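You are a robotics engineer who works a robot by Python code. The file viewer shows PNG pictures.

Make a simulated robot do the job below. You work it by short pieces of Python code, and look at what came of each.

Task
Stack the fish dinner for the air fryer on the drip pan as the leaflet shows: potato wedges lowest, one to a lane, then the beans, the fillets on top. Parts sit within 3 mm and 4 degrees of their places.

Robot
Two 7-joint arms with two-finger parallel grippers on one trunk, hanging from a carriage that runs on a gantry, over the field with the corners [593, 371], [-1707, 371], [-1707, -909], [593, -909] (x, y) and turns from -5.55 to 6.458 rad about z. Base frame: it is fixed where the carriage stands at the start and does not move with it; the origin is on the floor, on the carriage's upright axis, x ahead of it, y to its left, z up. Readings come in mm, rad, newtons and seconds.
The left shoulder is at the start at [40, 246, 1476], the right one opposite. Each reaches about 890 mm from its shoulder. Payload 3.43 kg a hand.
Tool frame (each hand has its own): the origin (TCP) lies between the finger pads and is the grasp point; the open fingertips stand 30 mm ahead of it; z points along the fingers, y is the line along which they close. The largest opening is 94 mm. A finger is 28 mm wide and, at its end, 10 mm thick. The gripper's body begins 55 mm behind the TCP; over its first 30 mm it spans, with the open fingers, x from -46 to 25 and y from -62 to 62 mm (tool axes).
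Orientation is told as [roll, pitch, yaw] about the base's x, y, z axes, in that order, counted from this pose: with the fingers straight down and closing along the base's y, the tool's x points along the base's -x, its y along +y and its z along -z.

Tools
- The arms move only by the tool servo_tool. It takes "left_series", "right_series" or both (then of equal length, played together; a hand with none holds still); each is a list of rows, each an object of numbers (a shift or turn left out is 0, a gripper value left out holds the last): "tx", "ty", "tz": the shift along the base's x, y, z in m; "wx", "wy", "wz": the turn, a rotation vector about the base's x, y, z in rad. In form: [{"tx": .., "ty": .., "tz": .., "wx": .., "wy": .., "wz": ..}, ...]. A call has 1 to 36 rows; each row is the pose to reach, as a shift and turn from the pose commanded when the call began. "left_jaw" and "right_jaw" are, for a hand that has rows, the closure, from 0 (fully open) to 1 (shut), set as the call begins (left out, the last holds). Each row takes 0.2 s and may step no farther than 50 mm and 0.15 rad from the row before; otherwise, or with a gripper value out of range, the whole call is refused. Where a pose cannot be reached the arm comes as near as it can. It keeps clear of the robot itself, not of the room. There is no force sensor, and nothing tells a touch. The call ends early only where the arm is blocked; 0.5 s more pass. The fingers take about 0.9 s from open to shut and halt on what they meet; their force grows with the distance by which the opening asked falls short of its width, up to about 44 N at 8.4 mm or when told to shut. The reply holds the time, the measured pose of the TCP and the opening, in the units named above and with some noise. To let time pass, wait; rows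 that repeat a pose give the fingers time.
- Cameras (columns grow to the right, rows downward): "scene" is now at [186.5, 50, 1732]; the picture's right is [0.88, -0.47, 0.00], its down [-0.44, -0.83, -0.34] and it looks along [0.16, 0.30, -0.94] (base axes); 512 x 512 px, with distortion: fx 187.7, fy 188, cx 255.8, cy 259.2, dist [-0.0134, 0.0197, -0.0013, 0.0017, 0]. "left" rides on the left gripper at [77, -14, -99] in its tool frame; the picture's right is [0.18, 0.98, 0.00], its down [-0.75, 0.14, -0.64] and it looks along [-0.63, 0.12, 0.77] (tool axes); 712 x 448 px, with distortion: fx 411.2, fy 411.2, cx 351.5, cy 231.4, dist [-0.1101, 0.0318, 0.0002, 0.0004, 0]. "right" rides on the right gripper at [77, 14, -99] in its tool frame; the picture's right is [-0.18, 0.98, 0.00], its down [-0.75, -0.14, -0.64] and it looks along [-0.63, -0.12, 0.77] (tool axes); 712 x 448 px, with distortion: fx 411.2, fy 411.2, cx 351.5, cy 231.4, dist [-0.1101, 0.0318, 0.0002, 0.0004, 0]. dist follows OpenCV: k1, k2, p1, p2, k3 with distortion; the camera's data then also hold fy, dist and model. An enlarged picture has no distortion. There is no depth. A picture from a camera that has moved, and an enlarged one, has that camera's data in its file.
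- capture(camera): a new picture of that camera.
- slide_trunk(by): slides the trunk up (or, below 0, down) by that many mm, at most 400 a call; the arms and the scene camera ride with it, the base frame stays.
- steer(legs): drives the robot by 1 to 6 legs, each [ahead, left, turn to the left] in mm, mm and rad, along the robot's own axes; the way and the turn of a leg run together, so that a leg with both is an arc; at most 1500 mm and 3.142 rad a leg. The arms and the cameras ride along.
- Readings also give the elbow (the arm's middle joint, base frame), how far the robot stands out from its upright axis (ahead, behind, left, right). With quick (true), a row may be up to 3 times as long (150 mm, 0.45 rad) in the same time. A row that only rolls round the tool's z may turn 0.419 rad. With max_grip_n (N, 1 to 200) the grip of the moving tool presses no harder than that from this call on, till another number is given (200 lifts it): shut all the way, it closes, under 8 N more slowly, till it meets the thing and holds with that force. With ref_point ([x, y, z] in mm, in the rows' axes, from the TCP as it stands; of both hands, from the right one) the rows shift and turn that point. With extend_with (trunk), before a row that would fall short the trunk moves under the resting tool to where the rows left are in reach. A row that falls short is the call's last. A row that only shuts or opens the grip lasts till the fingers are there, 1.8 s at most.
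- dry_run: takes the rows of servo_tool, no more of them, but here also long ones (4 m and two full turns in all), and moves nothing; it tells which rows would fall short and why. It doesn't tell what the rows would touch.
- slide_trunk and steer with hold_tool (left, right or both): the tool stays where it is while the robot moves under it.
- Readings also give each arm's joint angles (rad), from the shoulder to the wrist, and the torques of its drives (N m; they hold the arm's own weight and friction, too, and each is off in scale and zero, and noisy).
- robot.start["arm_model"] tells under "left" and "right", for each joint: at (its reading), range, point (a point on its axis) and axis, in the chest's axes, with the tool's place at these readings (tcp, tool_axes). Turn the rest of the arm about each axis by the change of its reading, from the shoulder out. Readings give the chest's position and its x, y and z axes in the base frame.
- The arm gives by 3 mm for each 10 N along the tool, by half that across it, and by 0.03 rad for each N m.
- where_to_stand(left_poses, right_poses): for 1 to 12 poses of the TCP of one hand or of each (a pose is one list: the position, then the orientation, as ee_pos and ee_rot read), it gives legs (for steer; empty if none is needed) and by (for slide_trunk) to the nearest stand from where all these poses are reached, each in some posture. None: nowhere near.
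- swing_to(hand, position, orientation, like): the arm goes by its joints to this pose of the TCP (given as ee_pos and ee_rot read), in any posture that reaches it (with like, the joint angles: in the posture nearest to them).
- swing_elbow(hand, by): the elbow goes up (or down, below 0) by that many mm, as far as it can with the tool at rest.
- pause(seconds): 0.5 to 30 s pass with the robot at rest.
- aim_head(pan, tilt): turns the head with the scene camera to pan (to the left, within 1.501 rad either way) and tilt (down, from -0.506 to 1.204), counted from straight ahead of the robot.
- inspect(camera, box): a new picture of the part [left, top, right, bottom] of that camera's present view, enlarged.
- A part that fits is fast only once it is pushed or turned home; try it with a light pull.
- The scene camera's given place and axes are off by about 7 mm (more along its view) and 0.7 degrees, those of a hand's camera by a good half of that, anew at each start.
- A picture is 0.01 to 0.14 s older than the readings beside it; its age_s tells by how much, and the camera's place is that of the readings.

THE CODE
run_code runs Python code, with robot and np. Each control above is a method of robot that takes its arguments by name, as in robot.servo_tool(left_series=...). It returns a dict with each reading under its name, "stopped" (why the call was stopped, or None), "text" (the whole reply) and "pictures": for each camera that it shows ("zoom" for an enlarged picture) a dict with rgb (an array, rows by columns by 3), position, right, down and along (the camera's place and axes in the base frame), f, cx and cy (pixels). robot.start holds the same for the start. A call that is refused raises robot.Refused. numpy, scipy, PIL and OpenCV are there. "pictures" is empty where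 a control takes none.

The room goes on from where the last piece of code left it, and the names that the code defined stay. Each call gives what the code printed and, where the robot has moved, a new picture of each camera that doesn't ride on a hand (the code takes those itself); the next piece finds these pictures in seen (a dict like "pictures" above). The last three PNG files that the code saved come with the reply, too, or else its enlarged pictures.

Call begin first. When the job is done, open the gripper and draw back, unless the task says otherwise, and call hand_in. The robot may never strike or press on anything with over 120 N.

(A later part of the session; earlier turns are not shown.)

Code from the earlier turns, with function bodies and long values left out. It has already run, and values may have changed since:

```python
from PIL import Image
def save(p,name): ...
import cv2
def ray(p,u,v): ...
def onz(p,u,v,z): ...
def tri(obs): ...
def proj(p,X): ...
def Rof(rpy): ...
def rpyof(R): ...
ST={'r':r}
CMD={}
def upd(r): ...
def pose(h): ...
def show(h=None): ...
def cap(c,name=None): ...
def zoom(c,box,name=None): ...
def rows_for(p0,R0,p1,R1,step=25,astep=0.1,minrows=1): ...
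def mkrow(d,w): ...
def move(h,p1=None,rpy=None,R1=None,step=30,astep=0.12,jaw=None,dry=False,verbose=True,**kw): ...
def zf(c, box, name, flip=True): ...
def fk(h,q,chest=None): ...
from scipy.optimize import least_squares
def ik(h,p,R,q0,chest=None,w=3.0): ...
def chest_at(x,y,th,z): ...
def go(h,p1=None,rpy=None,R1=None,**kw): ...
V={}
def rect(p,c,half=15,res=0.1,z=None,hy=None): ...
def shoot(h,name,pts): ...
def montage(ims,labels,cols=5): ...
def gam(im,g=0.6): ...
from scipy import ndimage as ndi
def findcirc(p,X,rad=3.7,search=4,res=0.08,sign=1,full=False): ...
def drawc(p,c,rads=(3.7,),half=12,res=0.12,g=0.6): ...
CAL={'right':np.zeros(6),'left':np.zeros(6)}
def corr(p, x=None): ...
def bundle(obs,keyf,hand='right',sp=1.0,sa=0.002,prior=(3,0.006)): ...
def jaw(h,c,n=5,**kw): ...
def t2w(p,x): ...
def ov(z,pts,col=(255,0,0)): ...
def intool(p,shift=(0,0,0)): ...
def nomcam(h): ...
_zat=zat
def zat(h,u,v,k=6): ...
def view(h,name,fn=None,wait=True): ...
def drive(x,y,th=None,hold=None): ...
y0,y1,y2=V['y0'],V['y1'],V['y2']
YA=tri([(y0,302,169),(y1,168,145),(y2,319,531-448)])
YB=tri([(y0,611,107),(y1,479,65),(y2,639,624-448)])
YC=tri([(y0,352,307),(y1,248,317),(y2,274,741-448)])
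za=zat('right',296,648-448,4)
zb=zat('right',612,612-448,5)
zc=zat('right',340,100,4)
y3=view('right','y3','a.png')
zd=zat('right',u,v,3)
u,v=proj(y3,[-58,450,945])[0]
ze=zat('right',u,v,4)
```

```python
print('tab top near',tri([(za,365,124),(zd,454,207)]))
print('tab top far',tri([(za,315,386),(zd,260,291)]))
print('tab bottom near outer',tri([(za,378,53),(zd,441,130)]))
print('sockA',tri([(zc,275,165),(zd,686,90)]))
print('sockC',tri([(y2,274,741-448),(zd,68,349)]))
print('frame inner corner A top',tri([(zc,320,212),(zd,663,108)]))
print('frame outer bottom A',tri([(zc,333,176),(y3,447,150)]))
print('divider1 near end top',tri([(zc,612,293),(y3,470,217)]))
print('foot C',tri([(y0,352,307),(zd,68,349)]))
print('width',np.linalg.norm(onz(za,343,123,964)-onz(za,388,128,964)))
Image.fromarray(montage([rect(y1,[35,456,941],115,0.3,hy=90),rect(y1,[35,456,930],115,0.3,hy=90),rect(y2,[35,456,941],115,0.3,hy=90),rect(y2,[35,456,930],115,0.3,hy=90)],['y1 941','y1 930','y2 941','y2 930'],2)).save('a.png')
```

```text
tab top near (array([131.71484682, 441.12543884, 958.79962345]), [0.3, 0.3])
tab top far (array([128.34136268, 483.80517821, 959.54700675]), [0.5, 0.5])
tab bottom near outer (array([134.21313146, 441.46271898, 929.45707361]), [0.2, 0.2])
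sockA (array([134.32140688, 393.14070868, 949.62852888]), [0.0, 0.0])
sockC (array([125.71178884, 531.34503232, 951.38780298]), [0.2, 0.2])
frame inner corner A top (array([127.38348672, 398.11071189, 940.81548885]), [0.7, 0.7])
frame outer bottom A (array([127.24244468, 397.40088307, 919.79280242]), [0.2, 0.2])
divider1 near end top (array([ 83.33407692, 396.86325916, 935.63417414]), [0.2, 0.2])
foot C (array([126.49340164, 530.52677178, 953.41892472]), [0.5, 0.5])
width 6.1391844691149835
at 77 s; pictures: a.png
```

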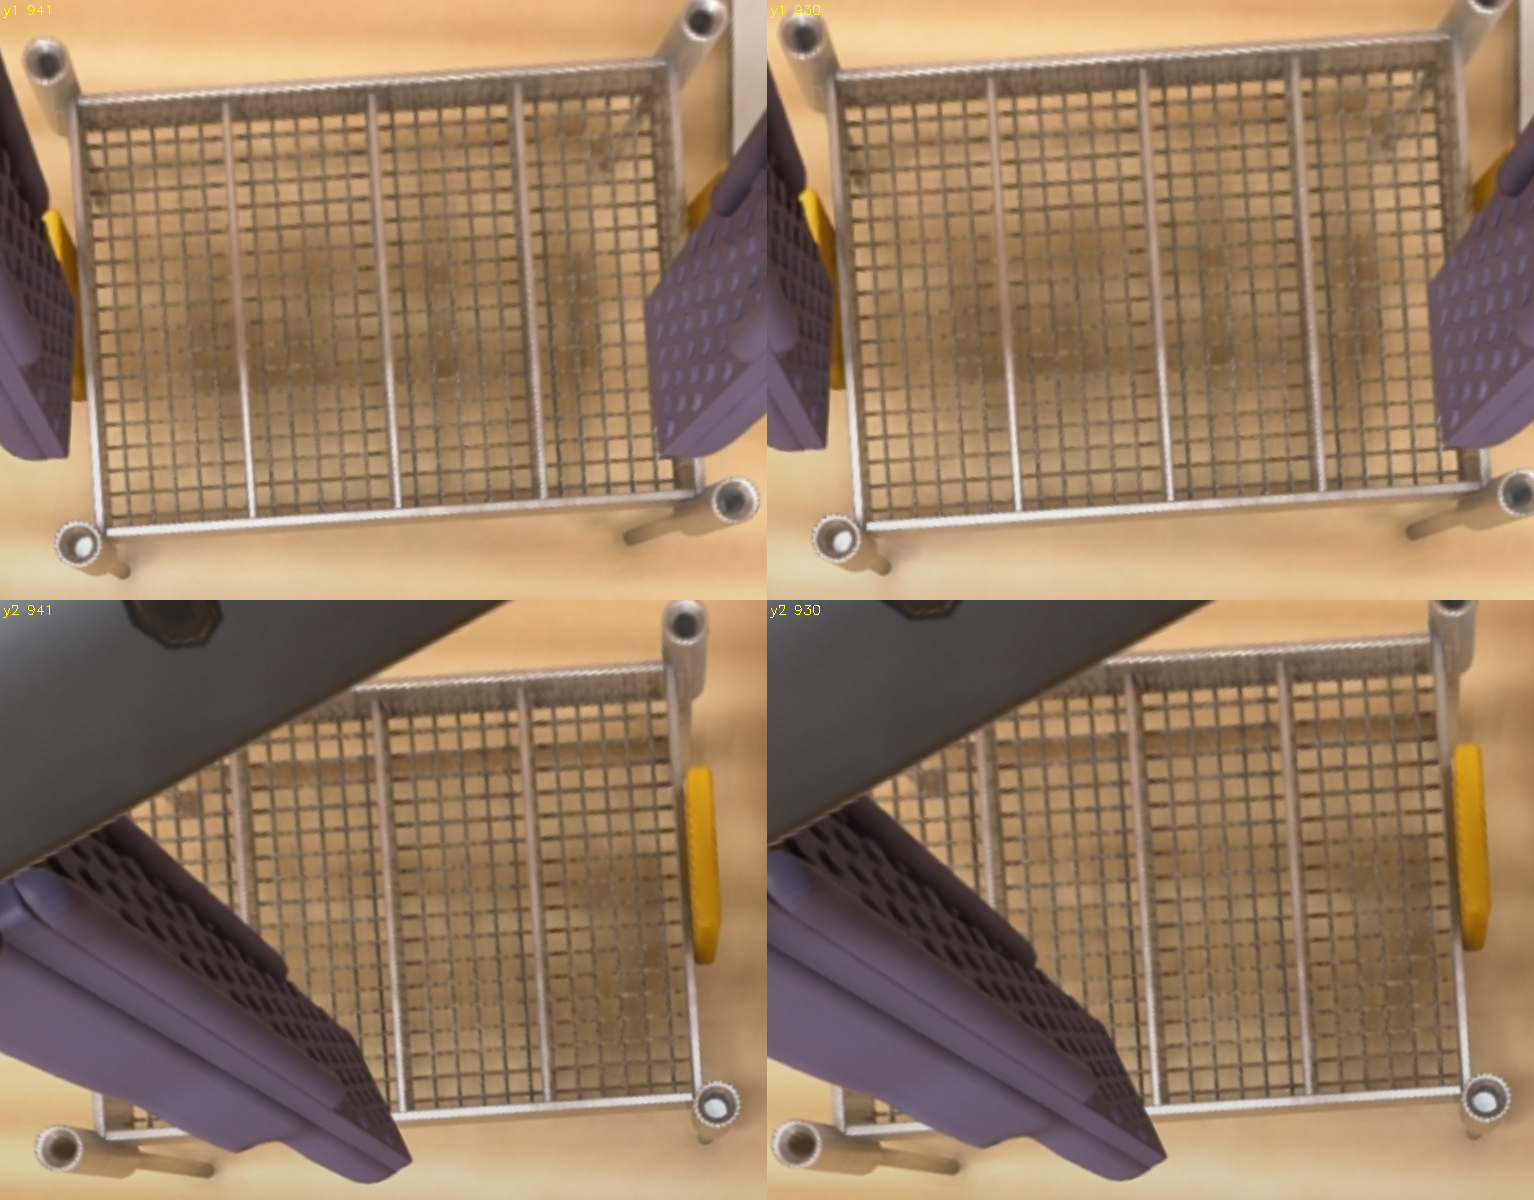

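```python
def rackpose(pts):
    # pts: dict of A (front right), B (front left), C (back right), D (back left) -> centre, angle
    M={'A':(1,-1),'B':(-1,-1),'C':(1,1),'D':(-1,1)}
    P=np.array([pts[k][:2] for k in pts]);Q=np.array([[M[k][0]*94.5,M[k][1]*69.4] for k in pts])
    Pc=P-P.mean(0);Qc=Q-Q.mean(0)
    th=np.arctan2((Qc[:,0]*Pc[:,1]-Qc[:,1]*Pc[:,0]).sum(),(Qc*Pc).sum())
    R2=np.array([[np.cos(th),-np.sin(th)],[np.sin(th),np.cos(th)]])
    c=P.mean(0)-R2@Q.mean(0); return c,th,(P-(Q@R2.T+c)).round(1).tolist()
Yc,Yth,res=rackpose({'A':[134.3,393],'B':[-53.5,380.6],'C':[125.9,531.5],'D':[-63.3,519.5]});print(Yc,Yth,res)
go('right',[260,280,1090],[0,0,np.pi-0.4],step=25);show('right')
tabL=Yc-95*np.array([np.cos(Yth),np.sin(Yth)]);print(tabL)
go('left',[tabL[0],tabL[1]-40,1080],[0,0,np.pi/2+Yth],step=25);show('left')
view('left','l0','a.png')
```

```text
[ 35.85 456.15] 0.06494146230784484 [[-0.4, -0.0], [0.4, -0.2], [0.3, -0.0], [-0.3, 0.2]]
right at [ 260.2  279.9 1090.5] [-0.002, 0.003, 2.741] err [ 0.2 -0.1  0.5] gap 94.0
right [260.2, 279.9, 1090.5] [-0.002, 0.003, 2.741] gap 94.0 elbow [496.6, 220.5, 1512.2] q [1.614, 0.648, -2.182, 1.983, -1.016, -0.192, 1.672]
t 79.1 stopped None base [63.9, -103.8, 1.574] chest z 1515.1
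[-58.9497442  449.98489666]
Traceback (most recent call last):
  File "code32", line 13, in <module>
    go('left',[tabL[0],tabL[1]-40,1080],[0,0,np.pi/2+Yth],step=25);show('left')
    ~~^^^^^^^^^^^^^^^^^^^^^^^^^^^^^^^^^^^^^^^^^^^^^^^^^^^^^^^^^^^^
  File "code14", line 9, in go
    raise RuntimeError(rr['text'])
RuntimeError: left hand would fall short: row 9, 10, 11, 12, 13, 14, 15 (row 9: joint 1, 2 at its end (1 is at the shoulder); short by 12.0 mm and 0.0 rad; another posture of the arm reaches the last pose; with extend_with the robot looks for a place from which the rows are in reach)
at 79 s; pictures: scene
```

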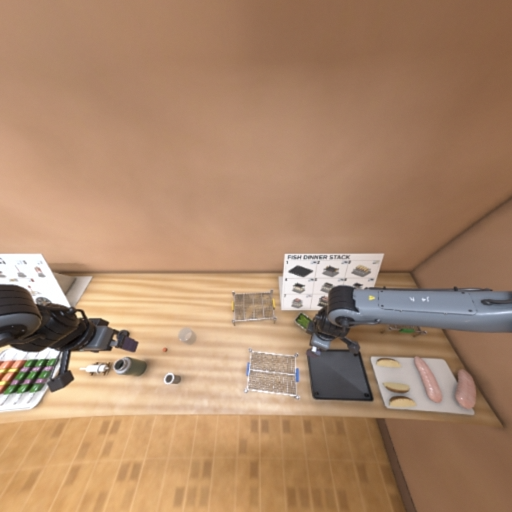

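```python
P=np.array([-200,280,1170.]);
q,e,el=ik('left',P,Rof([0,0,np.pi/2]),np.array([1.6,0.6,-2.1,1.6,-1.1,0,2.4]));print(q,e,el)
for P2 in [[-59,450,1060],[-59,450,971],[100,300,1080],[286,190,980]]: print(ik('left',np.array(P2,float),Rof([0,0,np.pi/2]),q))
r=upd(robot.swing_to(hand='left',position=P.tolist(),orientation=[0,0,np.pi/2],like=q.tolist()));CMD.clear();show()
```

```text
[ 1.75  0.92 -2.07  2.12 -1.21 -0.09  2.73] 0.0 [-436.  160. 1541.]
(array([ 1.48,  0.22, -2.1 ,  1.16, -1.03,  0.13,  2.57]), np.float64(0.0), array([-230.,  268., 1468.]))
(array([ 1.31,  0.09, -2.22,  0.88, -0.88,  0.19,  2.51]), np.float64(0.0), array([-189.,  258., 1409.]))
(array([ 1.25,  0.07, -1.7 ,  1.46, -1.38, -0.3 ,  2.95]), np.float64(0.0), array([-175.,  256., 1404.]))
(array([ 0.24, -0.35, -1.01,  1.1 , -0.27, -1.5 ,  1.32]), np.float64(9.0), array([ -42.,   24., 1219.]))
left [-200.9, 280.8, 1169.8] [-0.001, 0.003, 1.574] gap 94.1 elbow [-438.5, 160.8, 1536.1] q [1.691, 0.929, -2.021, 2.107, -1.229, -0.113, 2.714]
right [259.4, 280.2, 1090.1] [0.0, 0.003, 2.743] gap 94.0 elbow [492.0, 224.5, 1510.7] q [1.595, 0.644, -2.18, 1.97, -1.011, -0.201, 1.662]
t 84.3 stopped None base [63.9, -103.8, 1.574] chest z 1521.7
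at 84 s; pictures: scene
```

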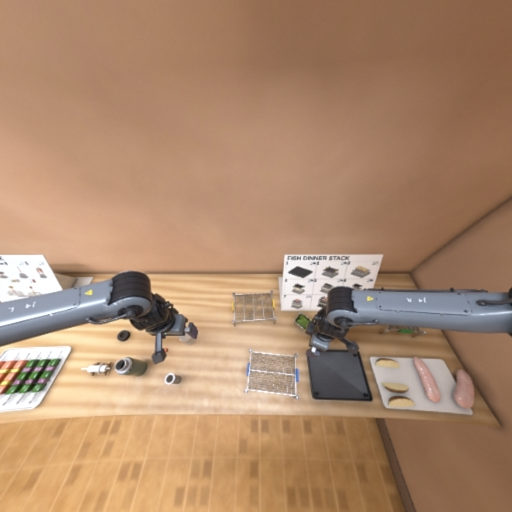

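```python
def rackpts(c,th,z):
    M={'A':(1,-1),'B':(-1,-1),'C':(1,1),'D':(-1,1)}
    R2=np.array([[np.cos(th),-np.sin(th)],[np.sin(th),np.cos(th)]])
    return {k:np.r_[c+R2@np.array([a*94.5,b*69.4]),z] for k,(a,b) in M.items()}
YS=rackpts(Yc,Yth,948)
OBS=[]
for name,P,rp in [('l1',[10,395,1090],[0,0.15,np.pi/2]),('l2',[-60,430,1050],[0,0.1,np.pi/2-0.7]),('l3',[-70,450,1080],[0,0,0]),('l4',[-20,490,1090],[0,0.1,-np.pi/2+0.3]),('l5',[-55,470,1030],[0,0,-np.pi/2])]:
    try:
        go('left',P,rp,step=25);print(ST['r']['left_joint angles']);shoot('left',name,YS)
    except RuntimeError as e: print(name,e)
for o in OBS:
    o['c'],o['s']=findcirc(o['z'],o['X'],search=7); o['uv']=proj(o['z'],o['c'])[0]; print(o['view'],o['pt'],(o['c']-o['X']).round(2),round(o['s'],2))
Image.fromarray(montage([drawc(o['z'],o['c'],g=1) for o in OBS],[f"{i} {o['view']} {o['pt']}" for i,o in enumerate(OBS)])).save('a.png')
save(V['l5'],'b.png')
```

```text
left at [  10.5  394.  1090.6] [0.002, 0.146, 1.567] err [ 0.5 -1.   0.6] gap 94.1
[1.449, 0.106, -1.986, 1.164, -1.197, 0.18, 2.653]
left at [ -59.8  428.9 1051.5] [-0.001, 0.102, 0.865] err [ 0.2 -1.1  1.5] gap 94.1
[1.466, 0.131, -2.208, 1.094, -1.033, 0.22, 1.901]
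left at [ -69.   450.6 1081.6] [-0.002, -0.004, -0.003] err [1.  0.6 1.6] gap 94.1
[1.541, 0.227, -2.192, 1.211, -0.963, 0.183, 1.047]
left at [ -20.   490.  1091.6] [-0.002, 0.096, -1.277] err [0.  0.  1.6] gap 94.1
[1.538, 0.045, -2.224, 1.018, -0.96, 0.202, -0.201]
left at [ -55.3  468.7 1030.2] [0.002, 0.001, -1.578] err [-0.3 -1.3  0.2] gap 94.1
[1.395, 0.087, -2.22, 0.906, -0.923, 0.239, -0.62]
l1 A [-1.22  1.22  0.  ] 0.28
l1 B [-5.3   2.58  0.  ] 0.25
l1 C [-6.18  5.46  0.  ] 0.07
l1 D [-2.42  0.9   0.  ] 0.52
l2 A [-3.14  4.42  0.  ] 0.5
l2 B [-2.1   4.02  0.  ] 0.28
l2 D [-0.42  3.54  0.  ] 0.41
l3 A [3.1 6.1 0. ] 0.54
l3 B [4.94 5.86 0.  ] 0.36
l3 D [5.1  5.54 0.  ] 0.45
l4 A [0.46 1.94 0.  ] 0.13
l4 B [ 7.02 -0.22  0.  ] 0.25
l4 C [-0.18 -1.98  0.  ] 0.18
l5 A [4.54 1.62 0.  ] 0.14
l5 B [ 6.94 -4.46  0.  ] 0.24
at 97 s; pictures: scene, a.png, b.png
```

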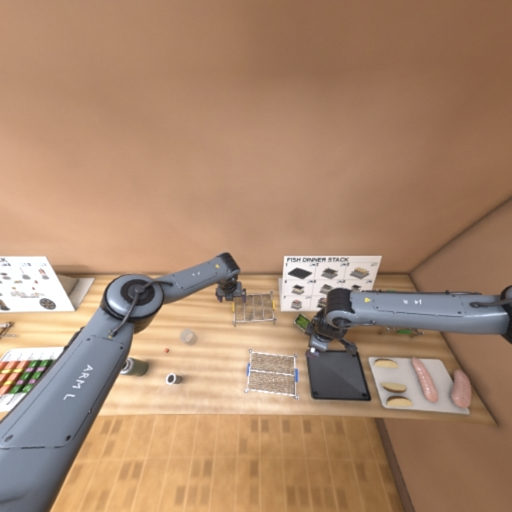

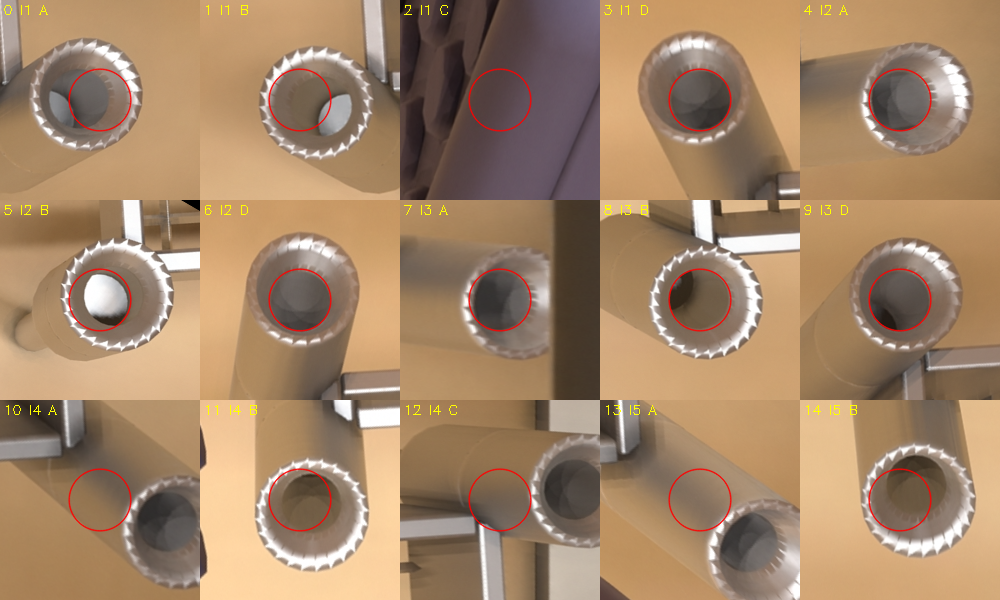

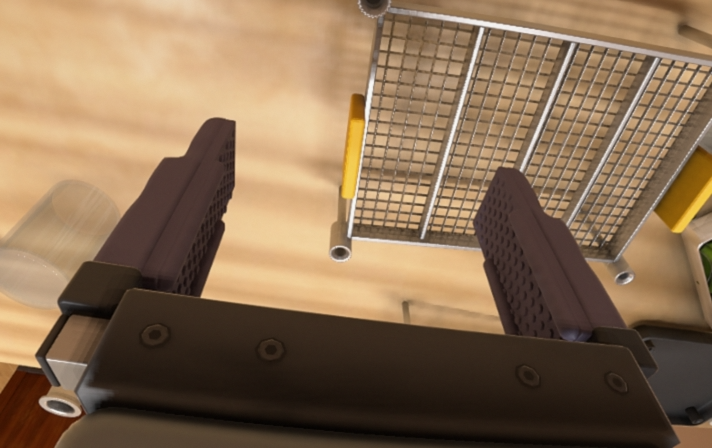

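```python
def findring(p,X,rad=6.7,search=6,res=0.1):
    half=search+rad+3
    im=rect(p,X,half,res).astype(np.float32)
    g=im.mean(2); hp=np.abs(ndi.gaussian_filter(g,1)-ndi.gaussian_filter(g,4))/(ndi.gaussian_filter(g,10)+15)
    hp=np.minimum(hp,np.percentile(hp,90)).astype(np.float32)
    k=int((rad+2.5)/res);yy,xx=np.mgrid[-k:k+1,-k:k+1];rr=np.hypot(xx,yy)*res
    r1=((rr>rad-1.1)&(rr<rad)).astype(np.float32);r2=((rr>rad+0.5)&(rr<rad+1.5)).astype(np.float32);r3=((rr>rad-2.4)&(rr<rad-1.6)).astype(np.float32)
    sc=cv2.filter2D(hp,-1,r1/r1.sum()-0.6*r2/r2.sum()-0.4*r3/r3.sum())/hp.max()
    m=int((rad+3)/res);sc[:m]=-9;sc[-m:]=-9;sc[:,:m]=-9;sc[:,-m:]=-9
    j,i=np.unravel_index(sc.argmax(),sc.shape)
    return np.array([X[0]-half+(i+.5)*res,X[1]+half-(j+.5)*res,X[2]]),float(sc.max())
OB3=[o for i,o in enumerate(OBS) if i not in(2,)]
for o in OB3:
    X=o['X'].copy();X[2]=951
    o['c'],o['s']=findring(o['z'],X,search=13); o['uv']=proj(o['z'],o['c'])[0]; print(o['view'],o['pt'],(o['c']-X).round(2),round(o['s'],2))
Image.fromarray(montage([drawc(o['z'],o['c'],(6.8,),g=1) for o in OB3],[f"{i} {o['view']} {o['pt']}" for i,o in enumerate(OB3)])).save('a.png')
FL={}
for c in [0,0.75]:
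    jaw('left',c); p=view('left','fl%g'%c); g=ST['r']['left_finger_gap']
    for s in (-1,1):
        u,v=proj(p,t2w(p,[3,s*g/2,26]))[0]; FL[c,s]=_zat('left',u,v,4); FL[c,s]['g']=g
Image.fromarray(montage([gam(z['rgb'],0.6) for z in FL.values()],[str(k) for k in FL],2)).save('b.png')
```

```text
l1 A [-4.25  0.95  0.  ] 0.51
l1 B [-2.15  1.45  0.  ] 0.59
l1 D [-1.95  0.15  0.  ] 0.35
l2 A [-4.35  4.05  0.  ] 0.47
l2 B [-0.75  4.25  0.  ] 0.53
l2 D [0.05 2.15 0.  ] 0.41
l3 A [0.65 6.25 0.  ] 0.34
l3 B [4.35 6.15 0.  ] 0.55
l3 D [4.55 4.75 0.  ] 0.49
l4 A [ 7.85 -0.05  0.  ] 0.5
l4 B [8.35 0.25 0.  ] 0.57
l4 C [ 7.95 -0.65  0.  ] 0.44
l5 A [ 9.25 -2.55  0.  ] 0.47
l5 B [ 9.15 -1.35  0.  ] 0.41
left gap 94.1 None
left gap 24.1 None
at 101 s; pictures: scene, a.png, b.png
```

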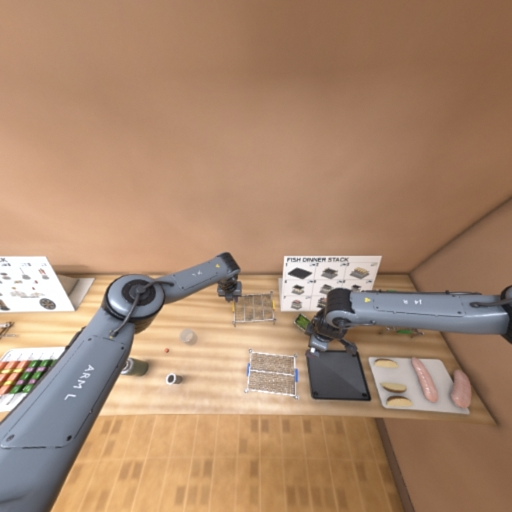

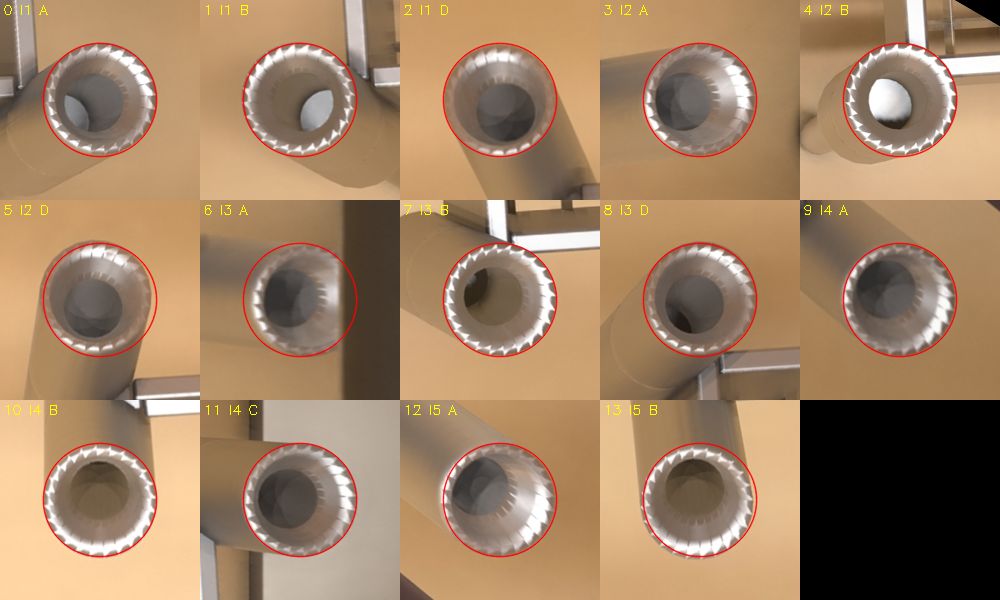

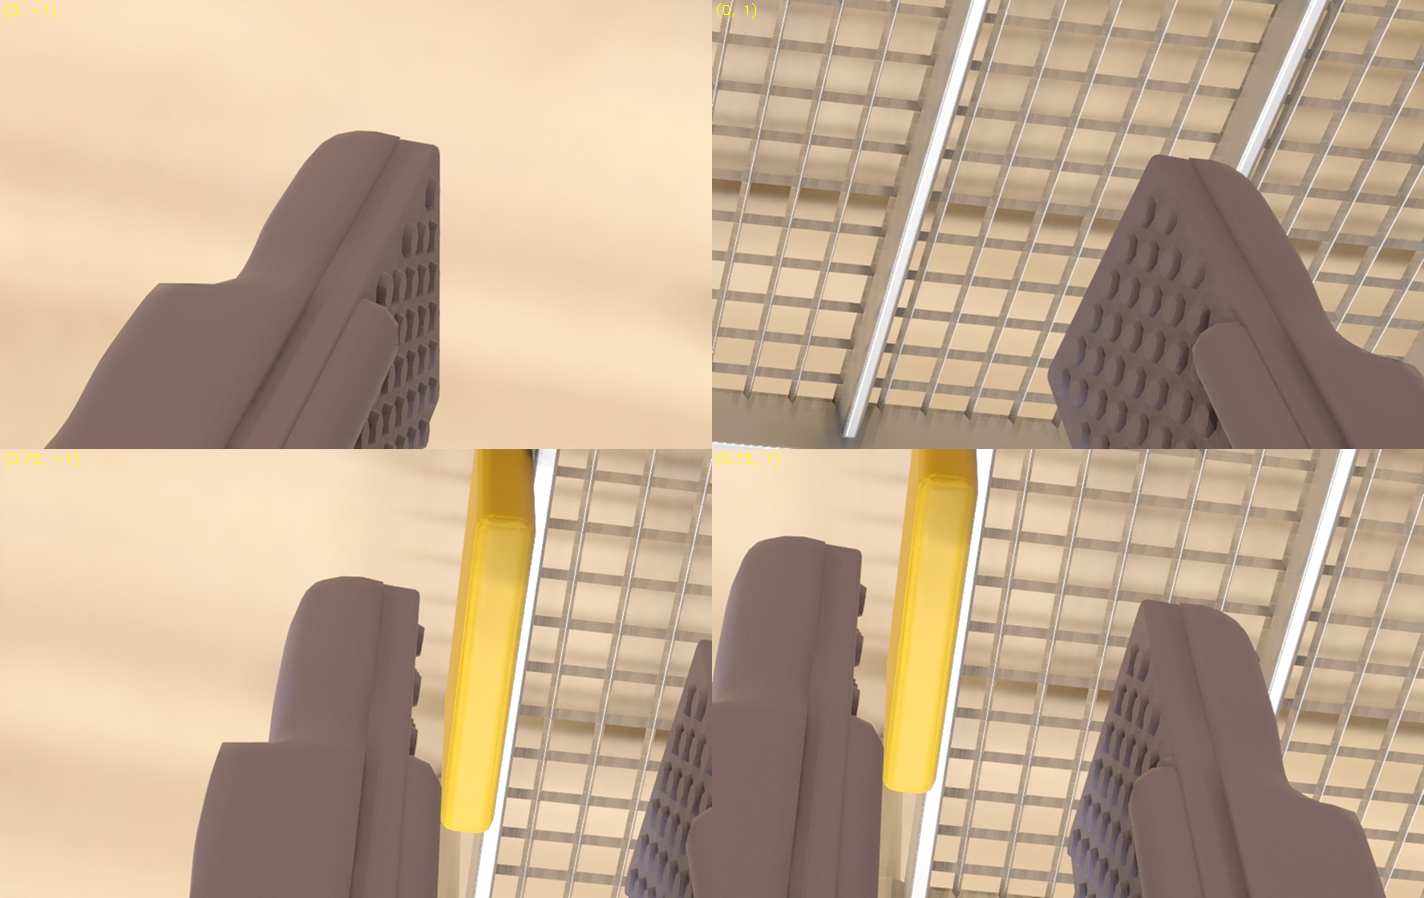

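```python
FO=[((0,-1),13.6,437,147),((0,1),13.6,443,156),((0,1),-13.7,336,376),((0.75,-1),13.6,418,141),((0.75,1),13.6,431,152)]
def bundleL(obs):
    keys=sorted({o['pt'] for o in obs});views=sorted({o['view'] for o in obs})
    X0=np.array([next(o['c'] for o in obs if o['pt']==k) for k in keys])
    def f(x):
        cal=x[:6];X=x[6:6+3*len(keys)].reshape(-1,3);dv=x[6+3*len(keys):].reshape(-1,6);res=[]
        for o in obs:
            p=corr(corr(o['z']|{'corrected':False},cal)|{'corrected':False},dv[views.index(o['view'])])
            oo,dd=ray(p,*o['uv']);res+=list(np.cross(dd,X[keys.index(o['pt'])]-oo)/0.25)
        for k,x_,u,v in FO:
            z=FL[k];q=intool(z);q['position']=nomcam('left')
            C=np.array([[0.18,0.98,0],[-0.75,0.14,-0.64],[-0.63,0.12,0.77]])
            q['right'],q['down'],q['along']=NOMAX['left']
            oo,dd=ray(corr(q,cal),u,v);res+=list(np.cross(dd,np.array([x_,k[1]*(z['g']/2+0.75),29.1])-oo)/0.4)
        return np.r_[res,cal[:3]/4,cal[3:]/0.007,dv[:,:3].ravel()/0.7,dv[:,3:].ravel()/0.002]
    s=least_squares(f,np.r_[np.zeros(6),X0.ravel(),np.zeros(6*len(views))]);x=s.x
    print('cal',x[:6].round(4),'cost',s.cost);X=x[6:6+3*len(keys)].reshape(-1,3)
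    for k,a in zip(keys,X):print(k,a.round(2),(a-YS[k]).round(1))
    for v,d in zip(views,x[6+3*len(keys):].reshape(-1,6)):print(v,d[:3].round(2),(d[3:]*1000).round(1))
    return x[:6],dict(zip(keys,X))
NOMAX={}
for h in ['left','right']:
    vs=[v for v in V.values() if v['hand']==h]
    A=np.mean([np.array([intool(v)[k] for k in ['right','down','along']]) for v in vs if not(h=='right' and v.get('corrected'))],0);NOMAX[h]=A
    print(h,A.round(4),np.mean([intool(v)['position'] for v in vs if not(h=='right' and v.get('corrected'))],0))
calL,XL=bundleL([o for i,o in enumerate(OB3) if i not in (5,6)])
```

```text
left [[ 1.837e-01  9.830e-01 -7.000e-04]
 [-7.539e-01  1.404e-01 -6.419e-01]
 [-6.308e-01  1.184e-01  7.668e-01]] [ 77.04733649 -15.048309   -99.49126821]
right [[-1.846e-01  9.828e-01 -1.000e-04]
 [-7.541e-01 -1.417e-01 -6.413e-01]
 [-6.303e-01 -1.183e-01  7.673e-01]] [  77.34673291   14.76211908 -100.10932073]
cal [-4.4651e+00 -1.2722e+00 -3.1166e+00  2.4000e-03 -3.9000e-03 -5.1000e-03] cost 4.155746684113469
A [138.09 392.78 949.91] [ 3.4 -0.3  1.9]
B [-50.89 379.98 950.08] [ 3.1 -0.8  2.1]
C [-9401.62  1428.62 13683.54] [-9527.3   897.1 12735.5]
D [-60.15 518.56 949.74] [ 2.8 -0.7  1.7]
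l1 [ 0.25 -0.01 -0.27] [ 0.3  0.6 -0.3]
l2 [ 0.23  0.28 -0.16] [-0.6 -0.  -0.2]
l3 [-0.01 -0.03 -0.09] [ 0.1 -0.1  0.1]
l4 [0.61 0.03 0.49] [-0.1  1.3  0.8]
l5 [-0.26 -0.14  0.15] [ 0.4 -0.8 -1. ]
at 101 s; pictures: none, as the robot has not moved
```

```python
CAL['left']=calL
YcL,YthL,res=rackpose({k:XL[k] for k in 'ABD'});print(YcL,YthL,res)
tabL=YcL-94.6*np.array([np.cos(YthL),np.sin(YthL)]);print(tabL)
def goc(h,p,rpy=None,R1=None,tol=0.9,**kw):
    # go, then take out the offset between command and reading
    go(h,p,rpy,R1,**kw)
def sync(h,n=1):
    CMD.pop(h,None)
print(CMD['left'][0],pose('left')[0])
go('left',[tabL[0],tabL[1],1000],[0,0,-np.pi/2+YthL],step=10)
p=view('left','g0')
z=zat('left',350,170,3)
tabc=lambda c,th,z_:[np.r_[c+np.array([[np.cos(th),-np.sin(th)],[np.sin(th),np.cos(th)]])@np.array([a,b]),z_] for a in(-3,3) for b in(-22,22)]
Image.fromarray(ov(z,tabc(tabL,YthL,958.5))).save('a.png')
```

```text
[ 38.88156613 455.64948812] 0.06765253951756119 [[0.2, -0.0], [-0.2, -0.0], [-0.1, 0.1]]
[-55.50203066 449.2544387 ]
[ -55.  470. 1030.] [ -55.7  468.7 1030. ]
left at [ -54.4  448.4 1000.3] [-0.003, -0.006, -1.51] err [ 1.1 -0.9  0.3] gap 24.1
at 102 s; pictures: scene, a.png
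```

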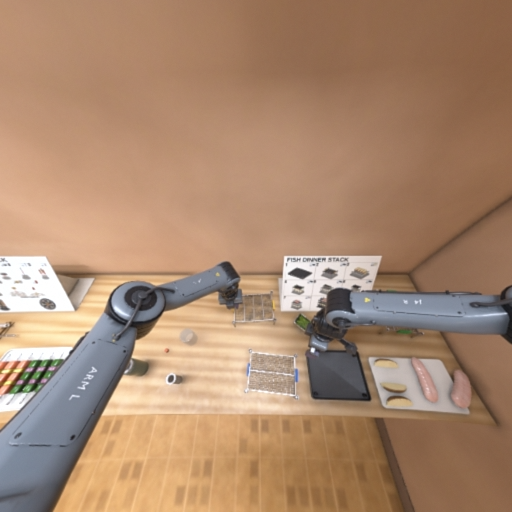

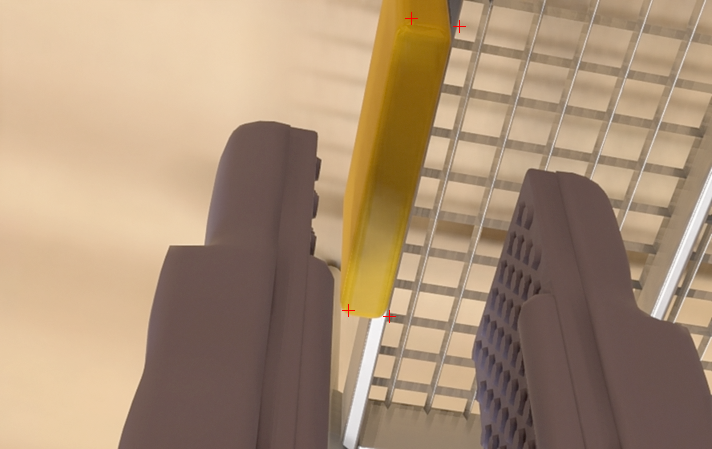

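```python
go('left',[-57.0,449.8,972],step=7)
go('right',[90,270,1040],[0,-0.15,np.pi/2+0.15],step=25);show()
p=view('right','w0','a.png')
u,v=proj(p,[-58,450,945])[0];print(u,v);save(zat('right',u,v,5),'b.png')
view('left','g1');save(zat('left',350,170,3),'c.png')
```

```text
left at [-55.2 450.6 972.6] [-0.003, -0.006, -1.511] err [1.8 0.8 0.6] gap 24.1
right at [  87.9  270.  1041.5] [-0.003, -0.152, 1.719] err [-2.1  0.   1.5] gap 94.0
left [-55.7, 450.2, 972.2] [-0.003, -0.006, -1.511] gap 24.1 elbow [-171.3, 254.3, 1412.0] q [1.269, 0.052, -2.231, 0.794, -0.871, 0.211, -0.59]
right [87.9, 270.0, 1041.5] [-0.003, -0.152, 1.719] gap 94.0 elbow [359.2, 253.1, 1418.3] q [1.269, 0.232, -1.957, 1.719, -1.119, -0.503, 2.878]
t 106.1 stopped None base [64.0, -103.8, 1.574] chest z 1531.3
538.6237367538365 277.5491319887773
at 107 s; pictures: scene, a.png, b.png, c.png
```

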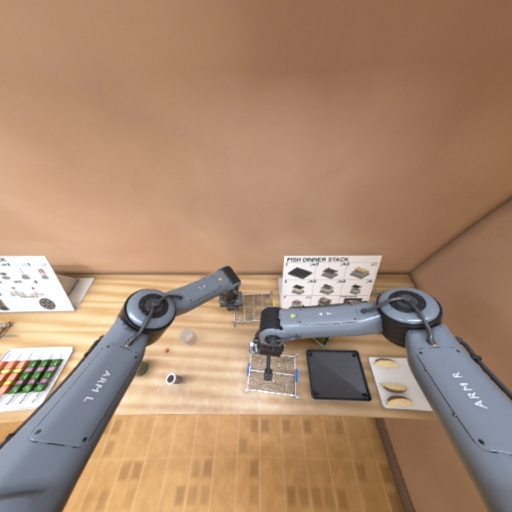

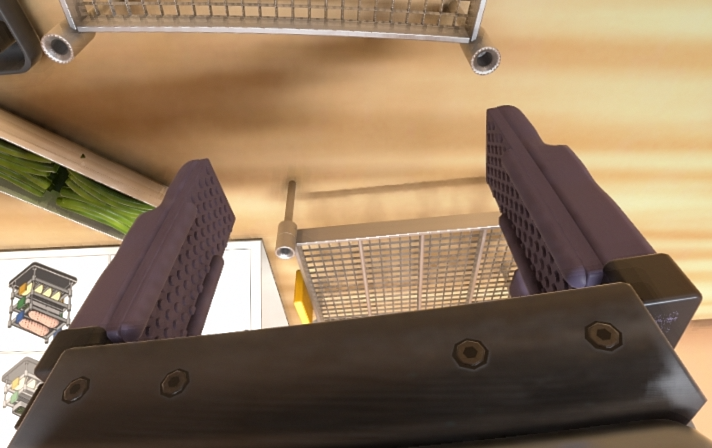

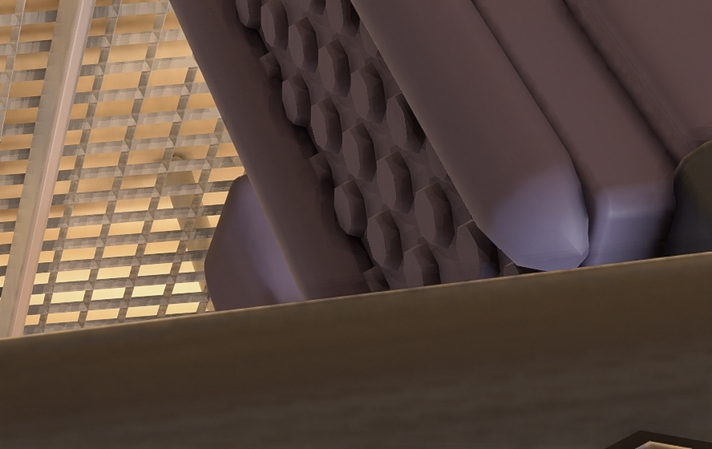

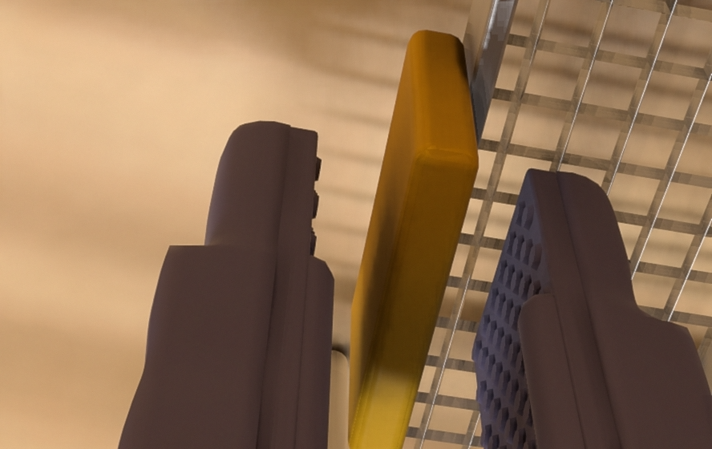

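```python
def toolcam(p):
    h=p['hand'];q=dict(p);q['position']=nomcam(h);q['right'],q['down'],q['along']=NOMAX[h];q['corrected']=False
    return corr(q)
def onplane(p,u,v,ax,val):
    o,d=ray(p,u,v);return o+d*(val-o[ax])/d[ax]
z=toolcam(zat('left',350,170,3))
print(onplane(z,446,152,0,21.5),onplane(z,437,32,0,21.5))
go('right',[50,250,1030],[0,-0.5,np.pi/2+0.05],step=25);show('right')
p=view('right','w0','a.png')
u,v=proj(p,[-58,450,945])[0];print(u,v);save(zat('right',u,v,5),'b.png')
```

```text
[21.5         0.18070261 13.95836325] [21.5         0.57526379 45.56101615]
right at [  50.7  250.8 1030.8] [0.002, -0.503, 1.618] err [0.7 0.8 0.8] gap 94.0
right [50.7, 250.8, 1030.8] [0.002, -0.503, 1.618] gap 94.0 elbow [335.5, 214.1, 1335.4] q [0.99, 0.169, -1.815, 1.728, -1.243, -1.121, 3.014]
t 108.4 stopped None base [64.0, -103.8, 1.574] chest z 1529.3
497.7642523721479 201.01818378070817
at 109 s; pictures: scene, a.png, b.png
```

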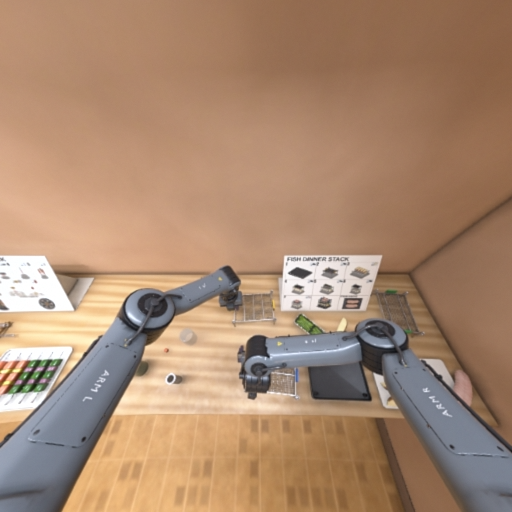

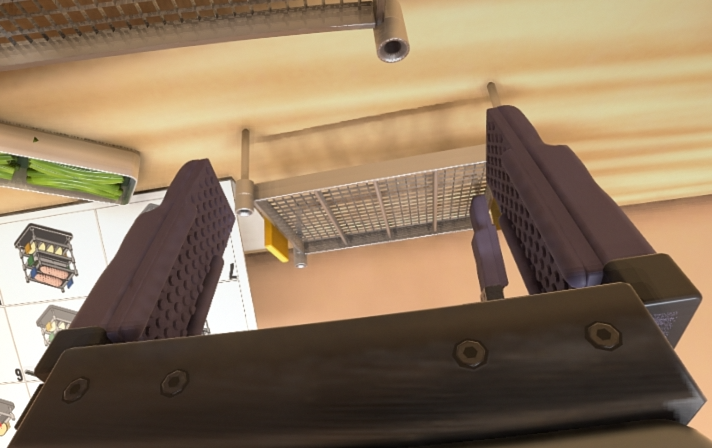

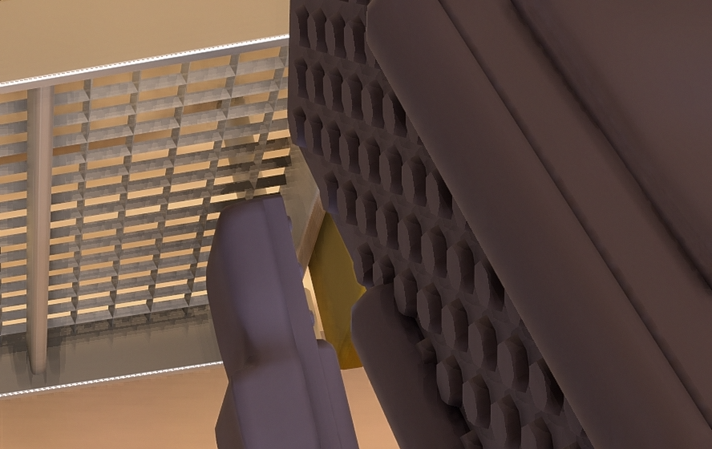

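```python
go('right',[20,250,1030],[0,-0.5,np.pi/2+0.0],step=25)
go('left',[-56.9,449.8,970],step=7)
w0=view('right','w0');gA=view('left','g2')
jaw('left',1,n=7)
w1=view('right','w1');gB=view('left','g3')
go('left',[-56.9,449.8,985],step=3)
w2=view('right','w2');gC=view('left','g4');show('left')
Image.fromarray(np.vstack([w['rgb'][:300] for w in (w0,w1,w2)])).save('a.png')
Image.fromarray(np.vstack([w['rgb'][:350] for w in (gA,gB,gC)])).save('b.png')
```

```text
right at [  19.6  251.2 1030.1] [0.0, -0.501, 1.57] err [-0.4  1.2  0.1] gap 94.0
left at [-55.5 449.5 970.9] [-0.003, -0.006, -1.511] err [ 1.4 -0.3  0.9] gap 24.1
left gap 9.0 None
left at [-56.5 449.4 984.8] [-0.004, -0.006, -1.503] err [ 0.4 -0.4 -0.2] gap 9.0
left [-56.6, 449.4, 984.7] [-0.004, -0.006, -1.503] gap 9.0 elbow [-186.6, 258.8, 1420.3] q [1.304, 0.08, -2.208, 0.862, -0.894, 0.188, -0.567]
t 116.5 stopped None base [63.9, -103.8, 1.574] chest z 1529.7
at 116 s; pictures: scene, a.png, b.png
```

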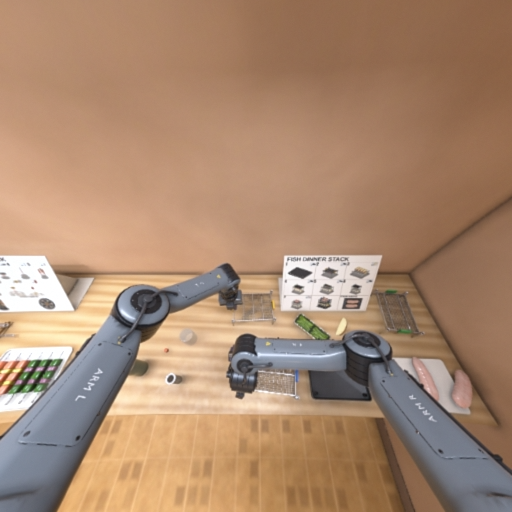

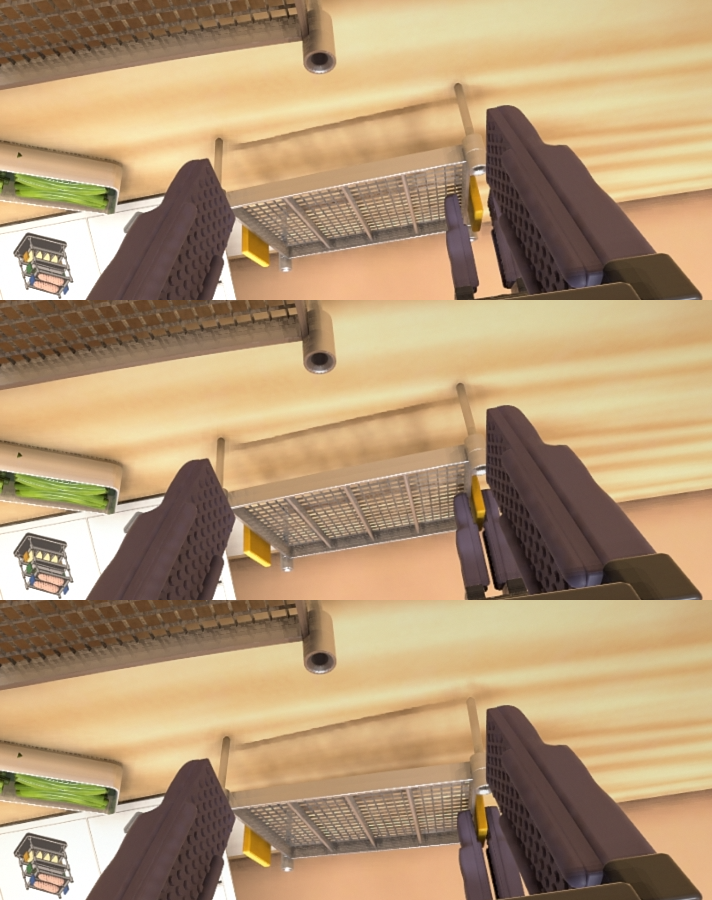

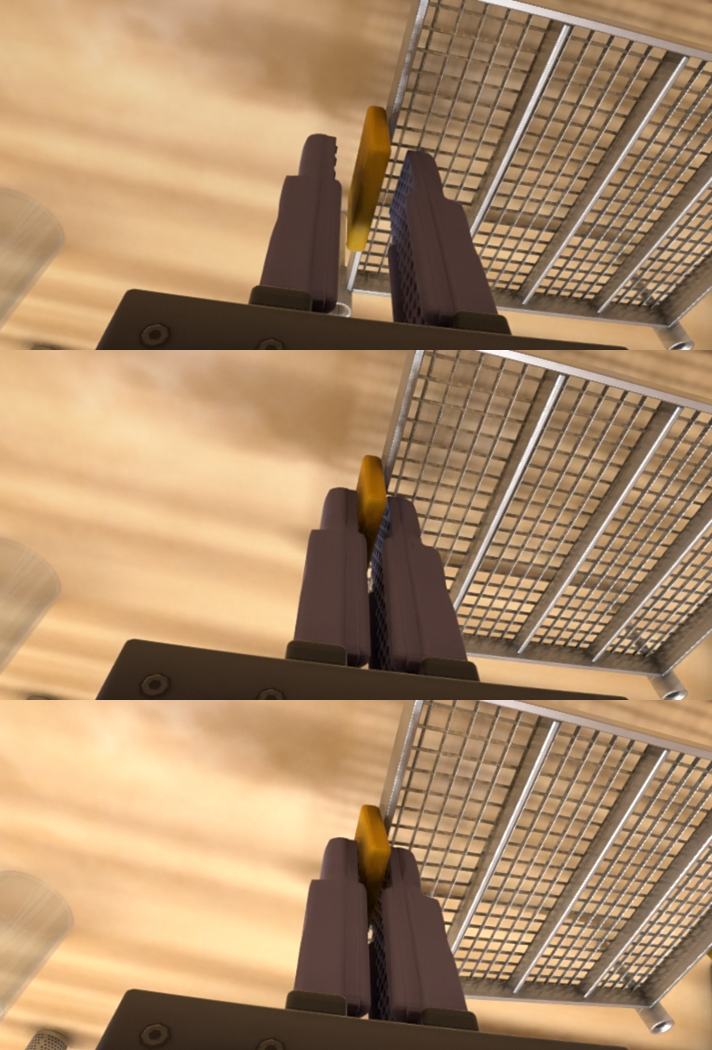

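```python
go('left',[-56.9,449.8,970.5],step=3)
jaw('left',0.78,n=5)
go('left',[-57.5,449.8,974],step=3)
view('left','g5');za=zat('left',380,170,3)
jaw('left',1,n=7)
gB=view('left','g6');zb=zat('left',380,170,3);w1=view('right','w1')
Image.fromarray(np.vstack([gam(za['rgb'],.7),gam(zb['rgb'],.7)])).save('a.png')
u,v=proj(w1,[-58,440,945])[0];save(zat('right',u,v,6),'b.png')
```

```text
left at [-56.2 447.8 971.9] [0.008, -0.005, -1.504] err [ 0.7 -2.   1.4] gap 9.0
left gap 20.1 None
left at [-56.  448.5 974.1] [-0.002, -0.006, -1.503] err [ 1.5 -1.3  0.1] gap 20.1
left gap 6.4 None
at 124 s; pictures: scene, a.png, b.png
```

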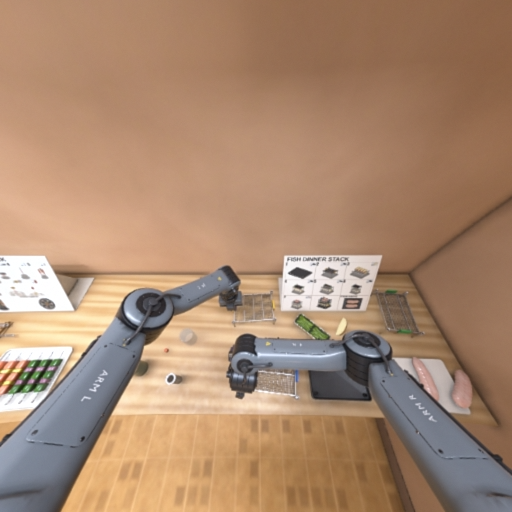

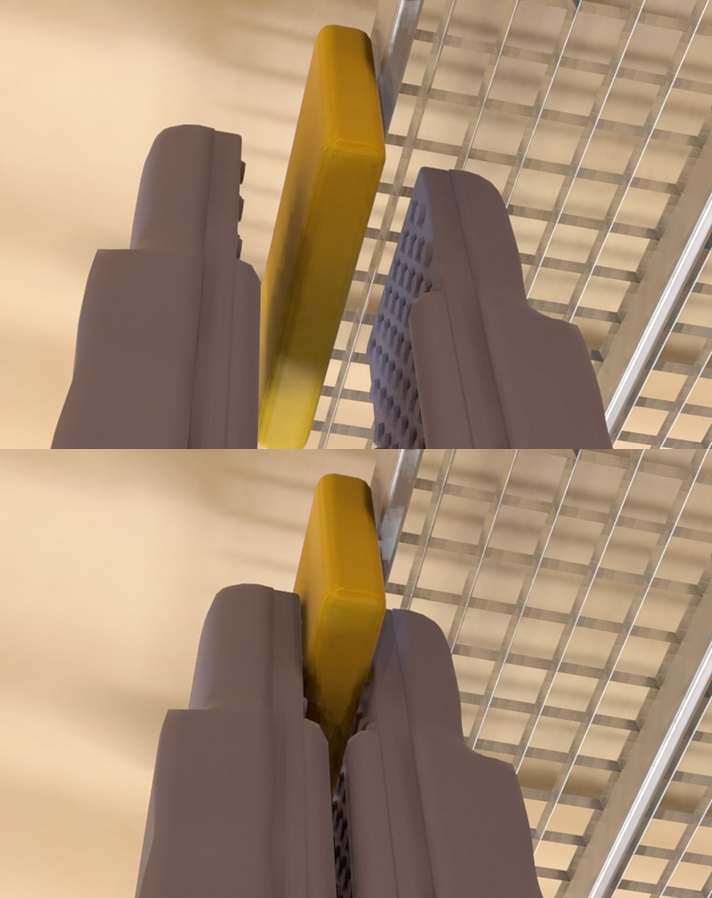

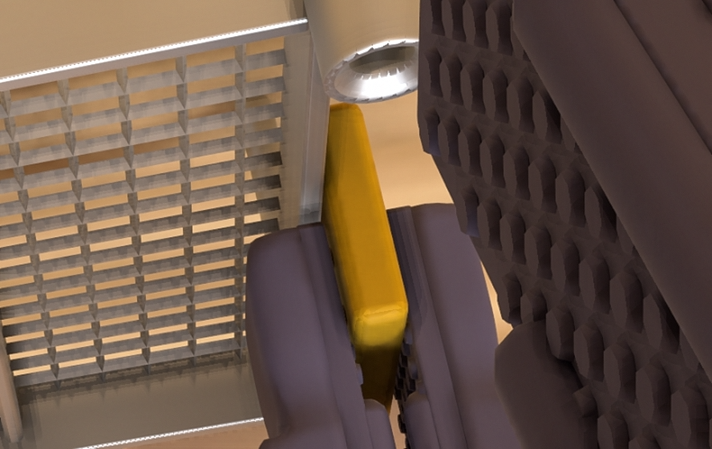

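```python
def inhand_socket(h,Xtool):
    p=view(h,'tmp',wait=False);tc=toolcam(p)
    u,v=proj(tc,Xtool)[0];z=zat(h,u,v,5);return toolcam(z)
zt0=inhand_socket('left',[-69.4,189,23])
go('left',[-57.5,449.8,994],step=3)
w2=view('right','w2');gC=view('left','g7');show('left')
zt1=inhand_socket('left',[-69.4,189,23])
Image.fromarray(np.vstack([w['rgb'][:300] for w in (w1,w2)])).save('a.png')
Image.fromarray(np.vstack([w['rgb'] for w in (gB,gC)])).save('b.png')
Image.fromarray(np.vstack([w['rgb'] for w in (zt0,zt1)])).save('c.png')
```

```text
left at [-56.6 448.2 993.4] [-0.002, -0.006, -1.504] err [ 0.9 -1.6 -0.6] gap 6.4
left [-56.5, 448.2, 993.2] [-0.002, -0.006, -1.504] gap 6.4 elbow [-190.9, 257.4, 1427.8] q [1.323, 0.099, -2.194, 0.901, -0.906, 0.176, -0.564]
t 126.4 stopped None base [63.9, -103.8, 1.574] chest z 1529.7
at 126 s; pictures: scene, a.png, b.png, c.png
```

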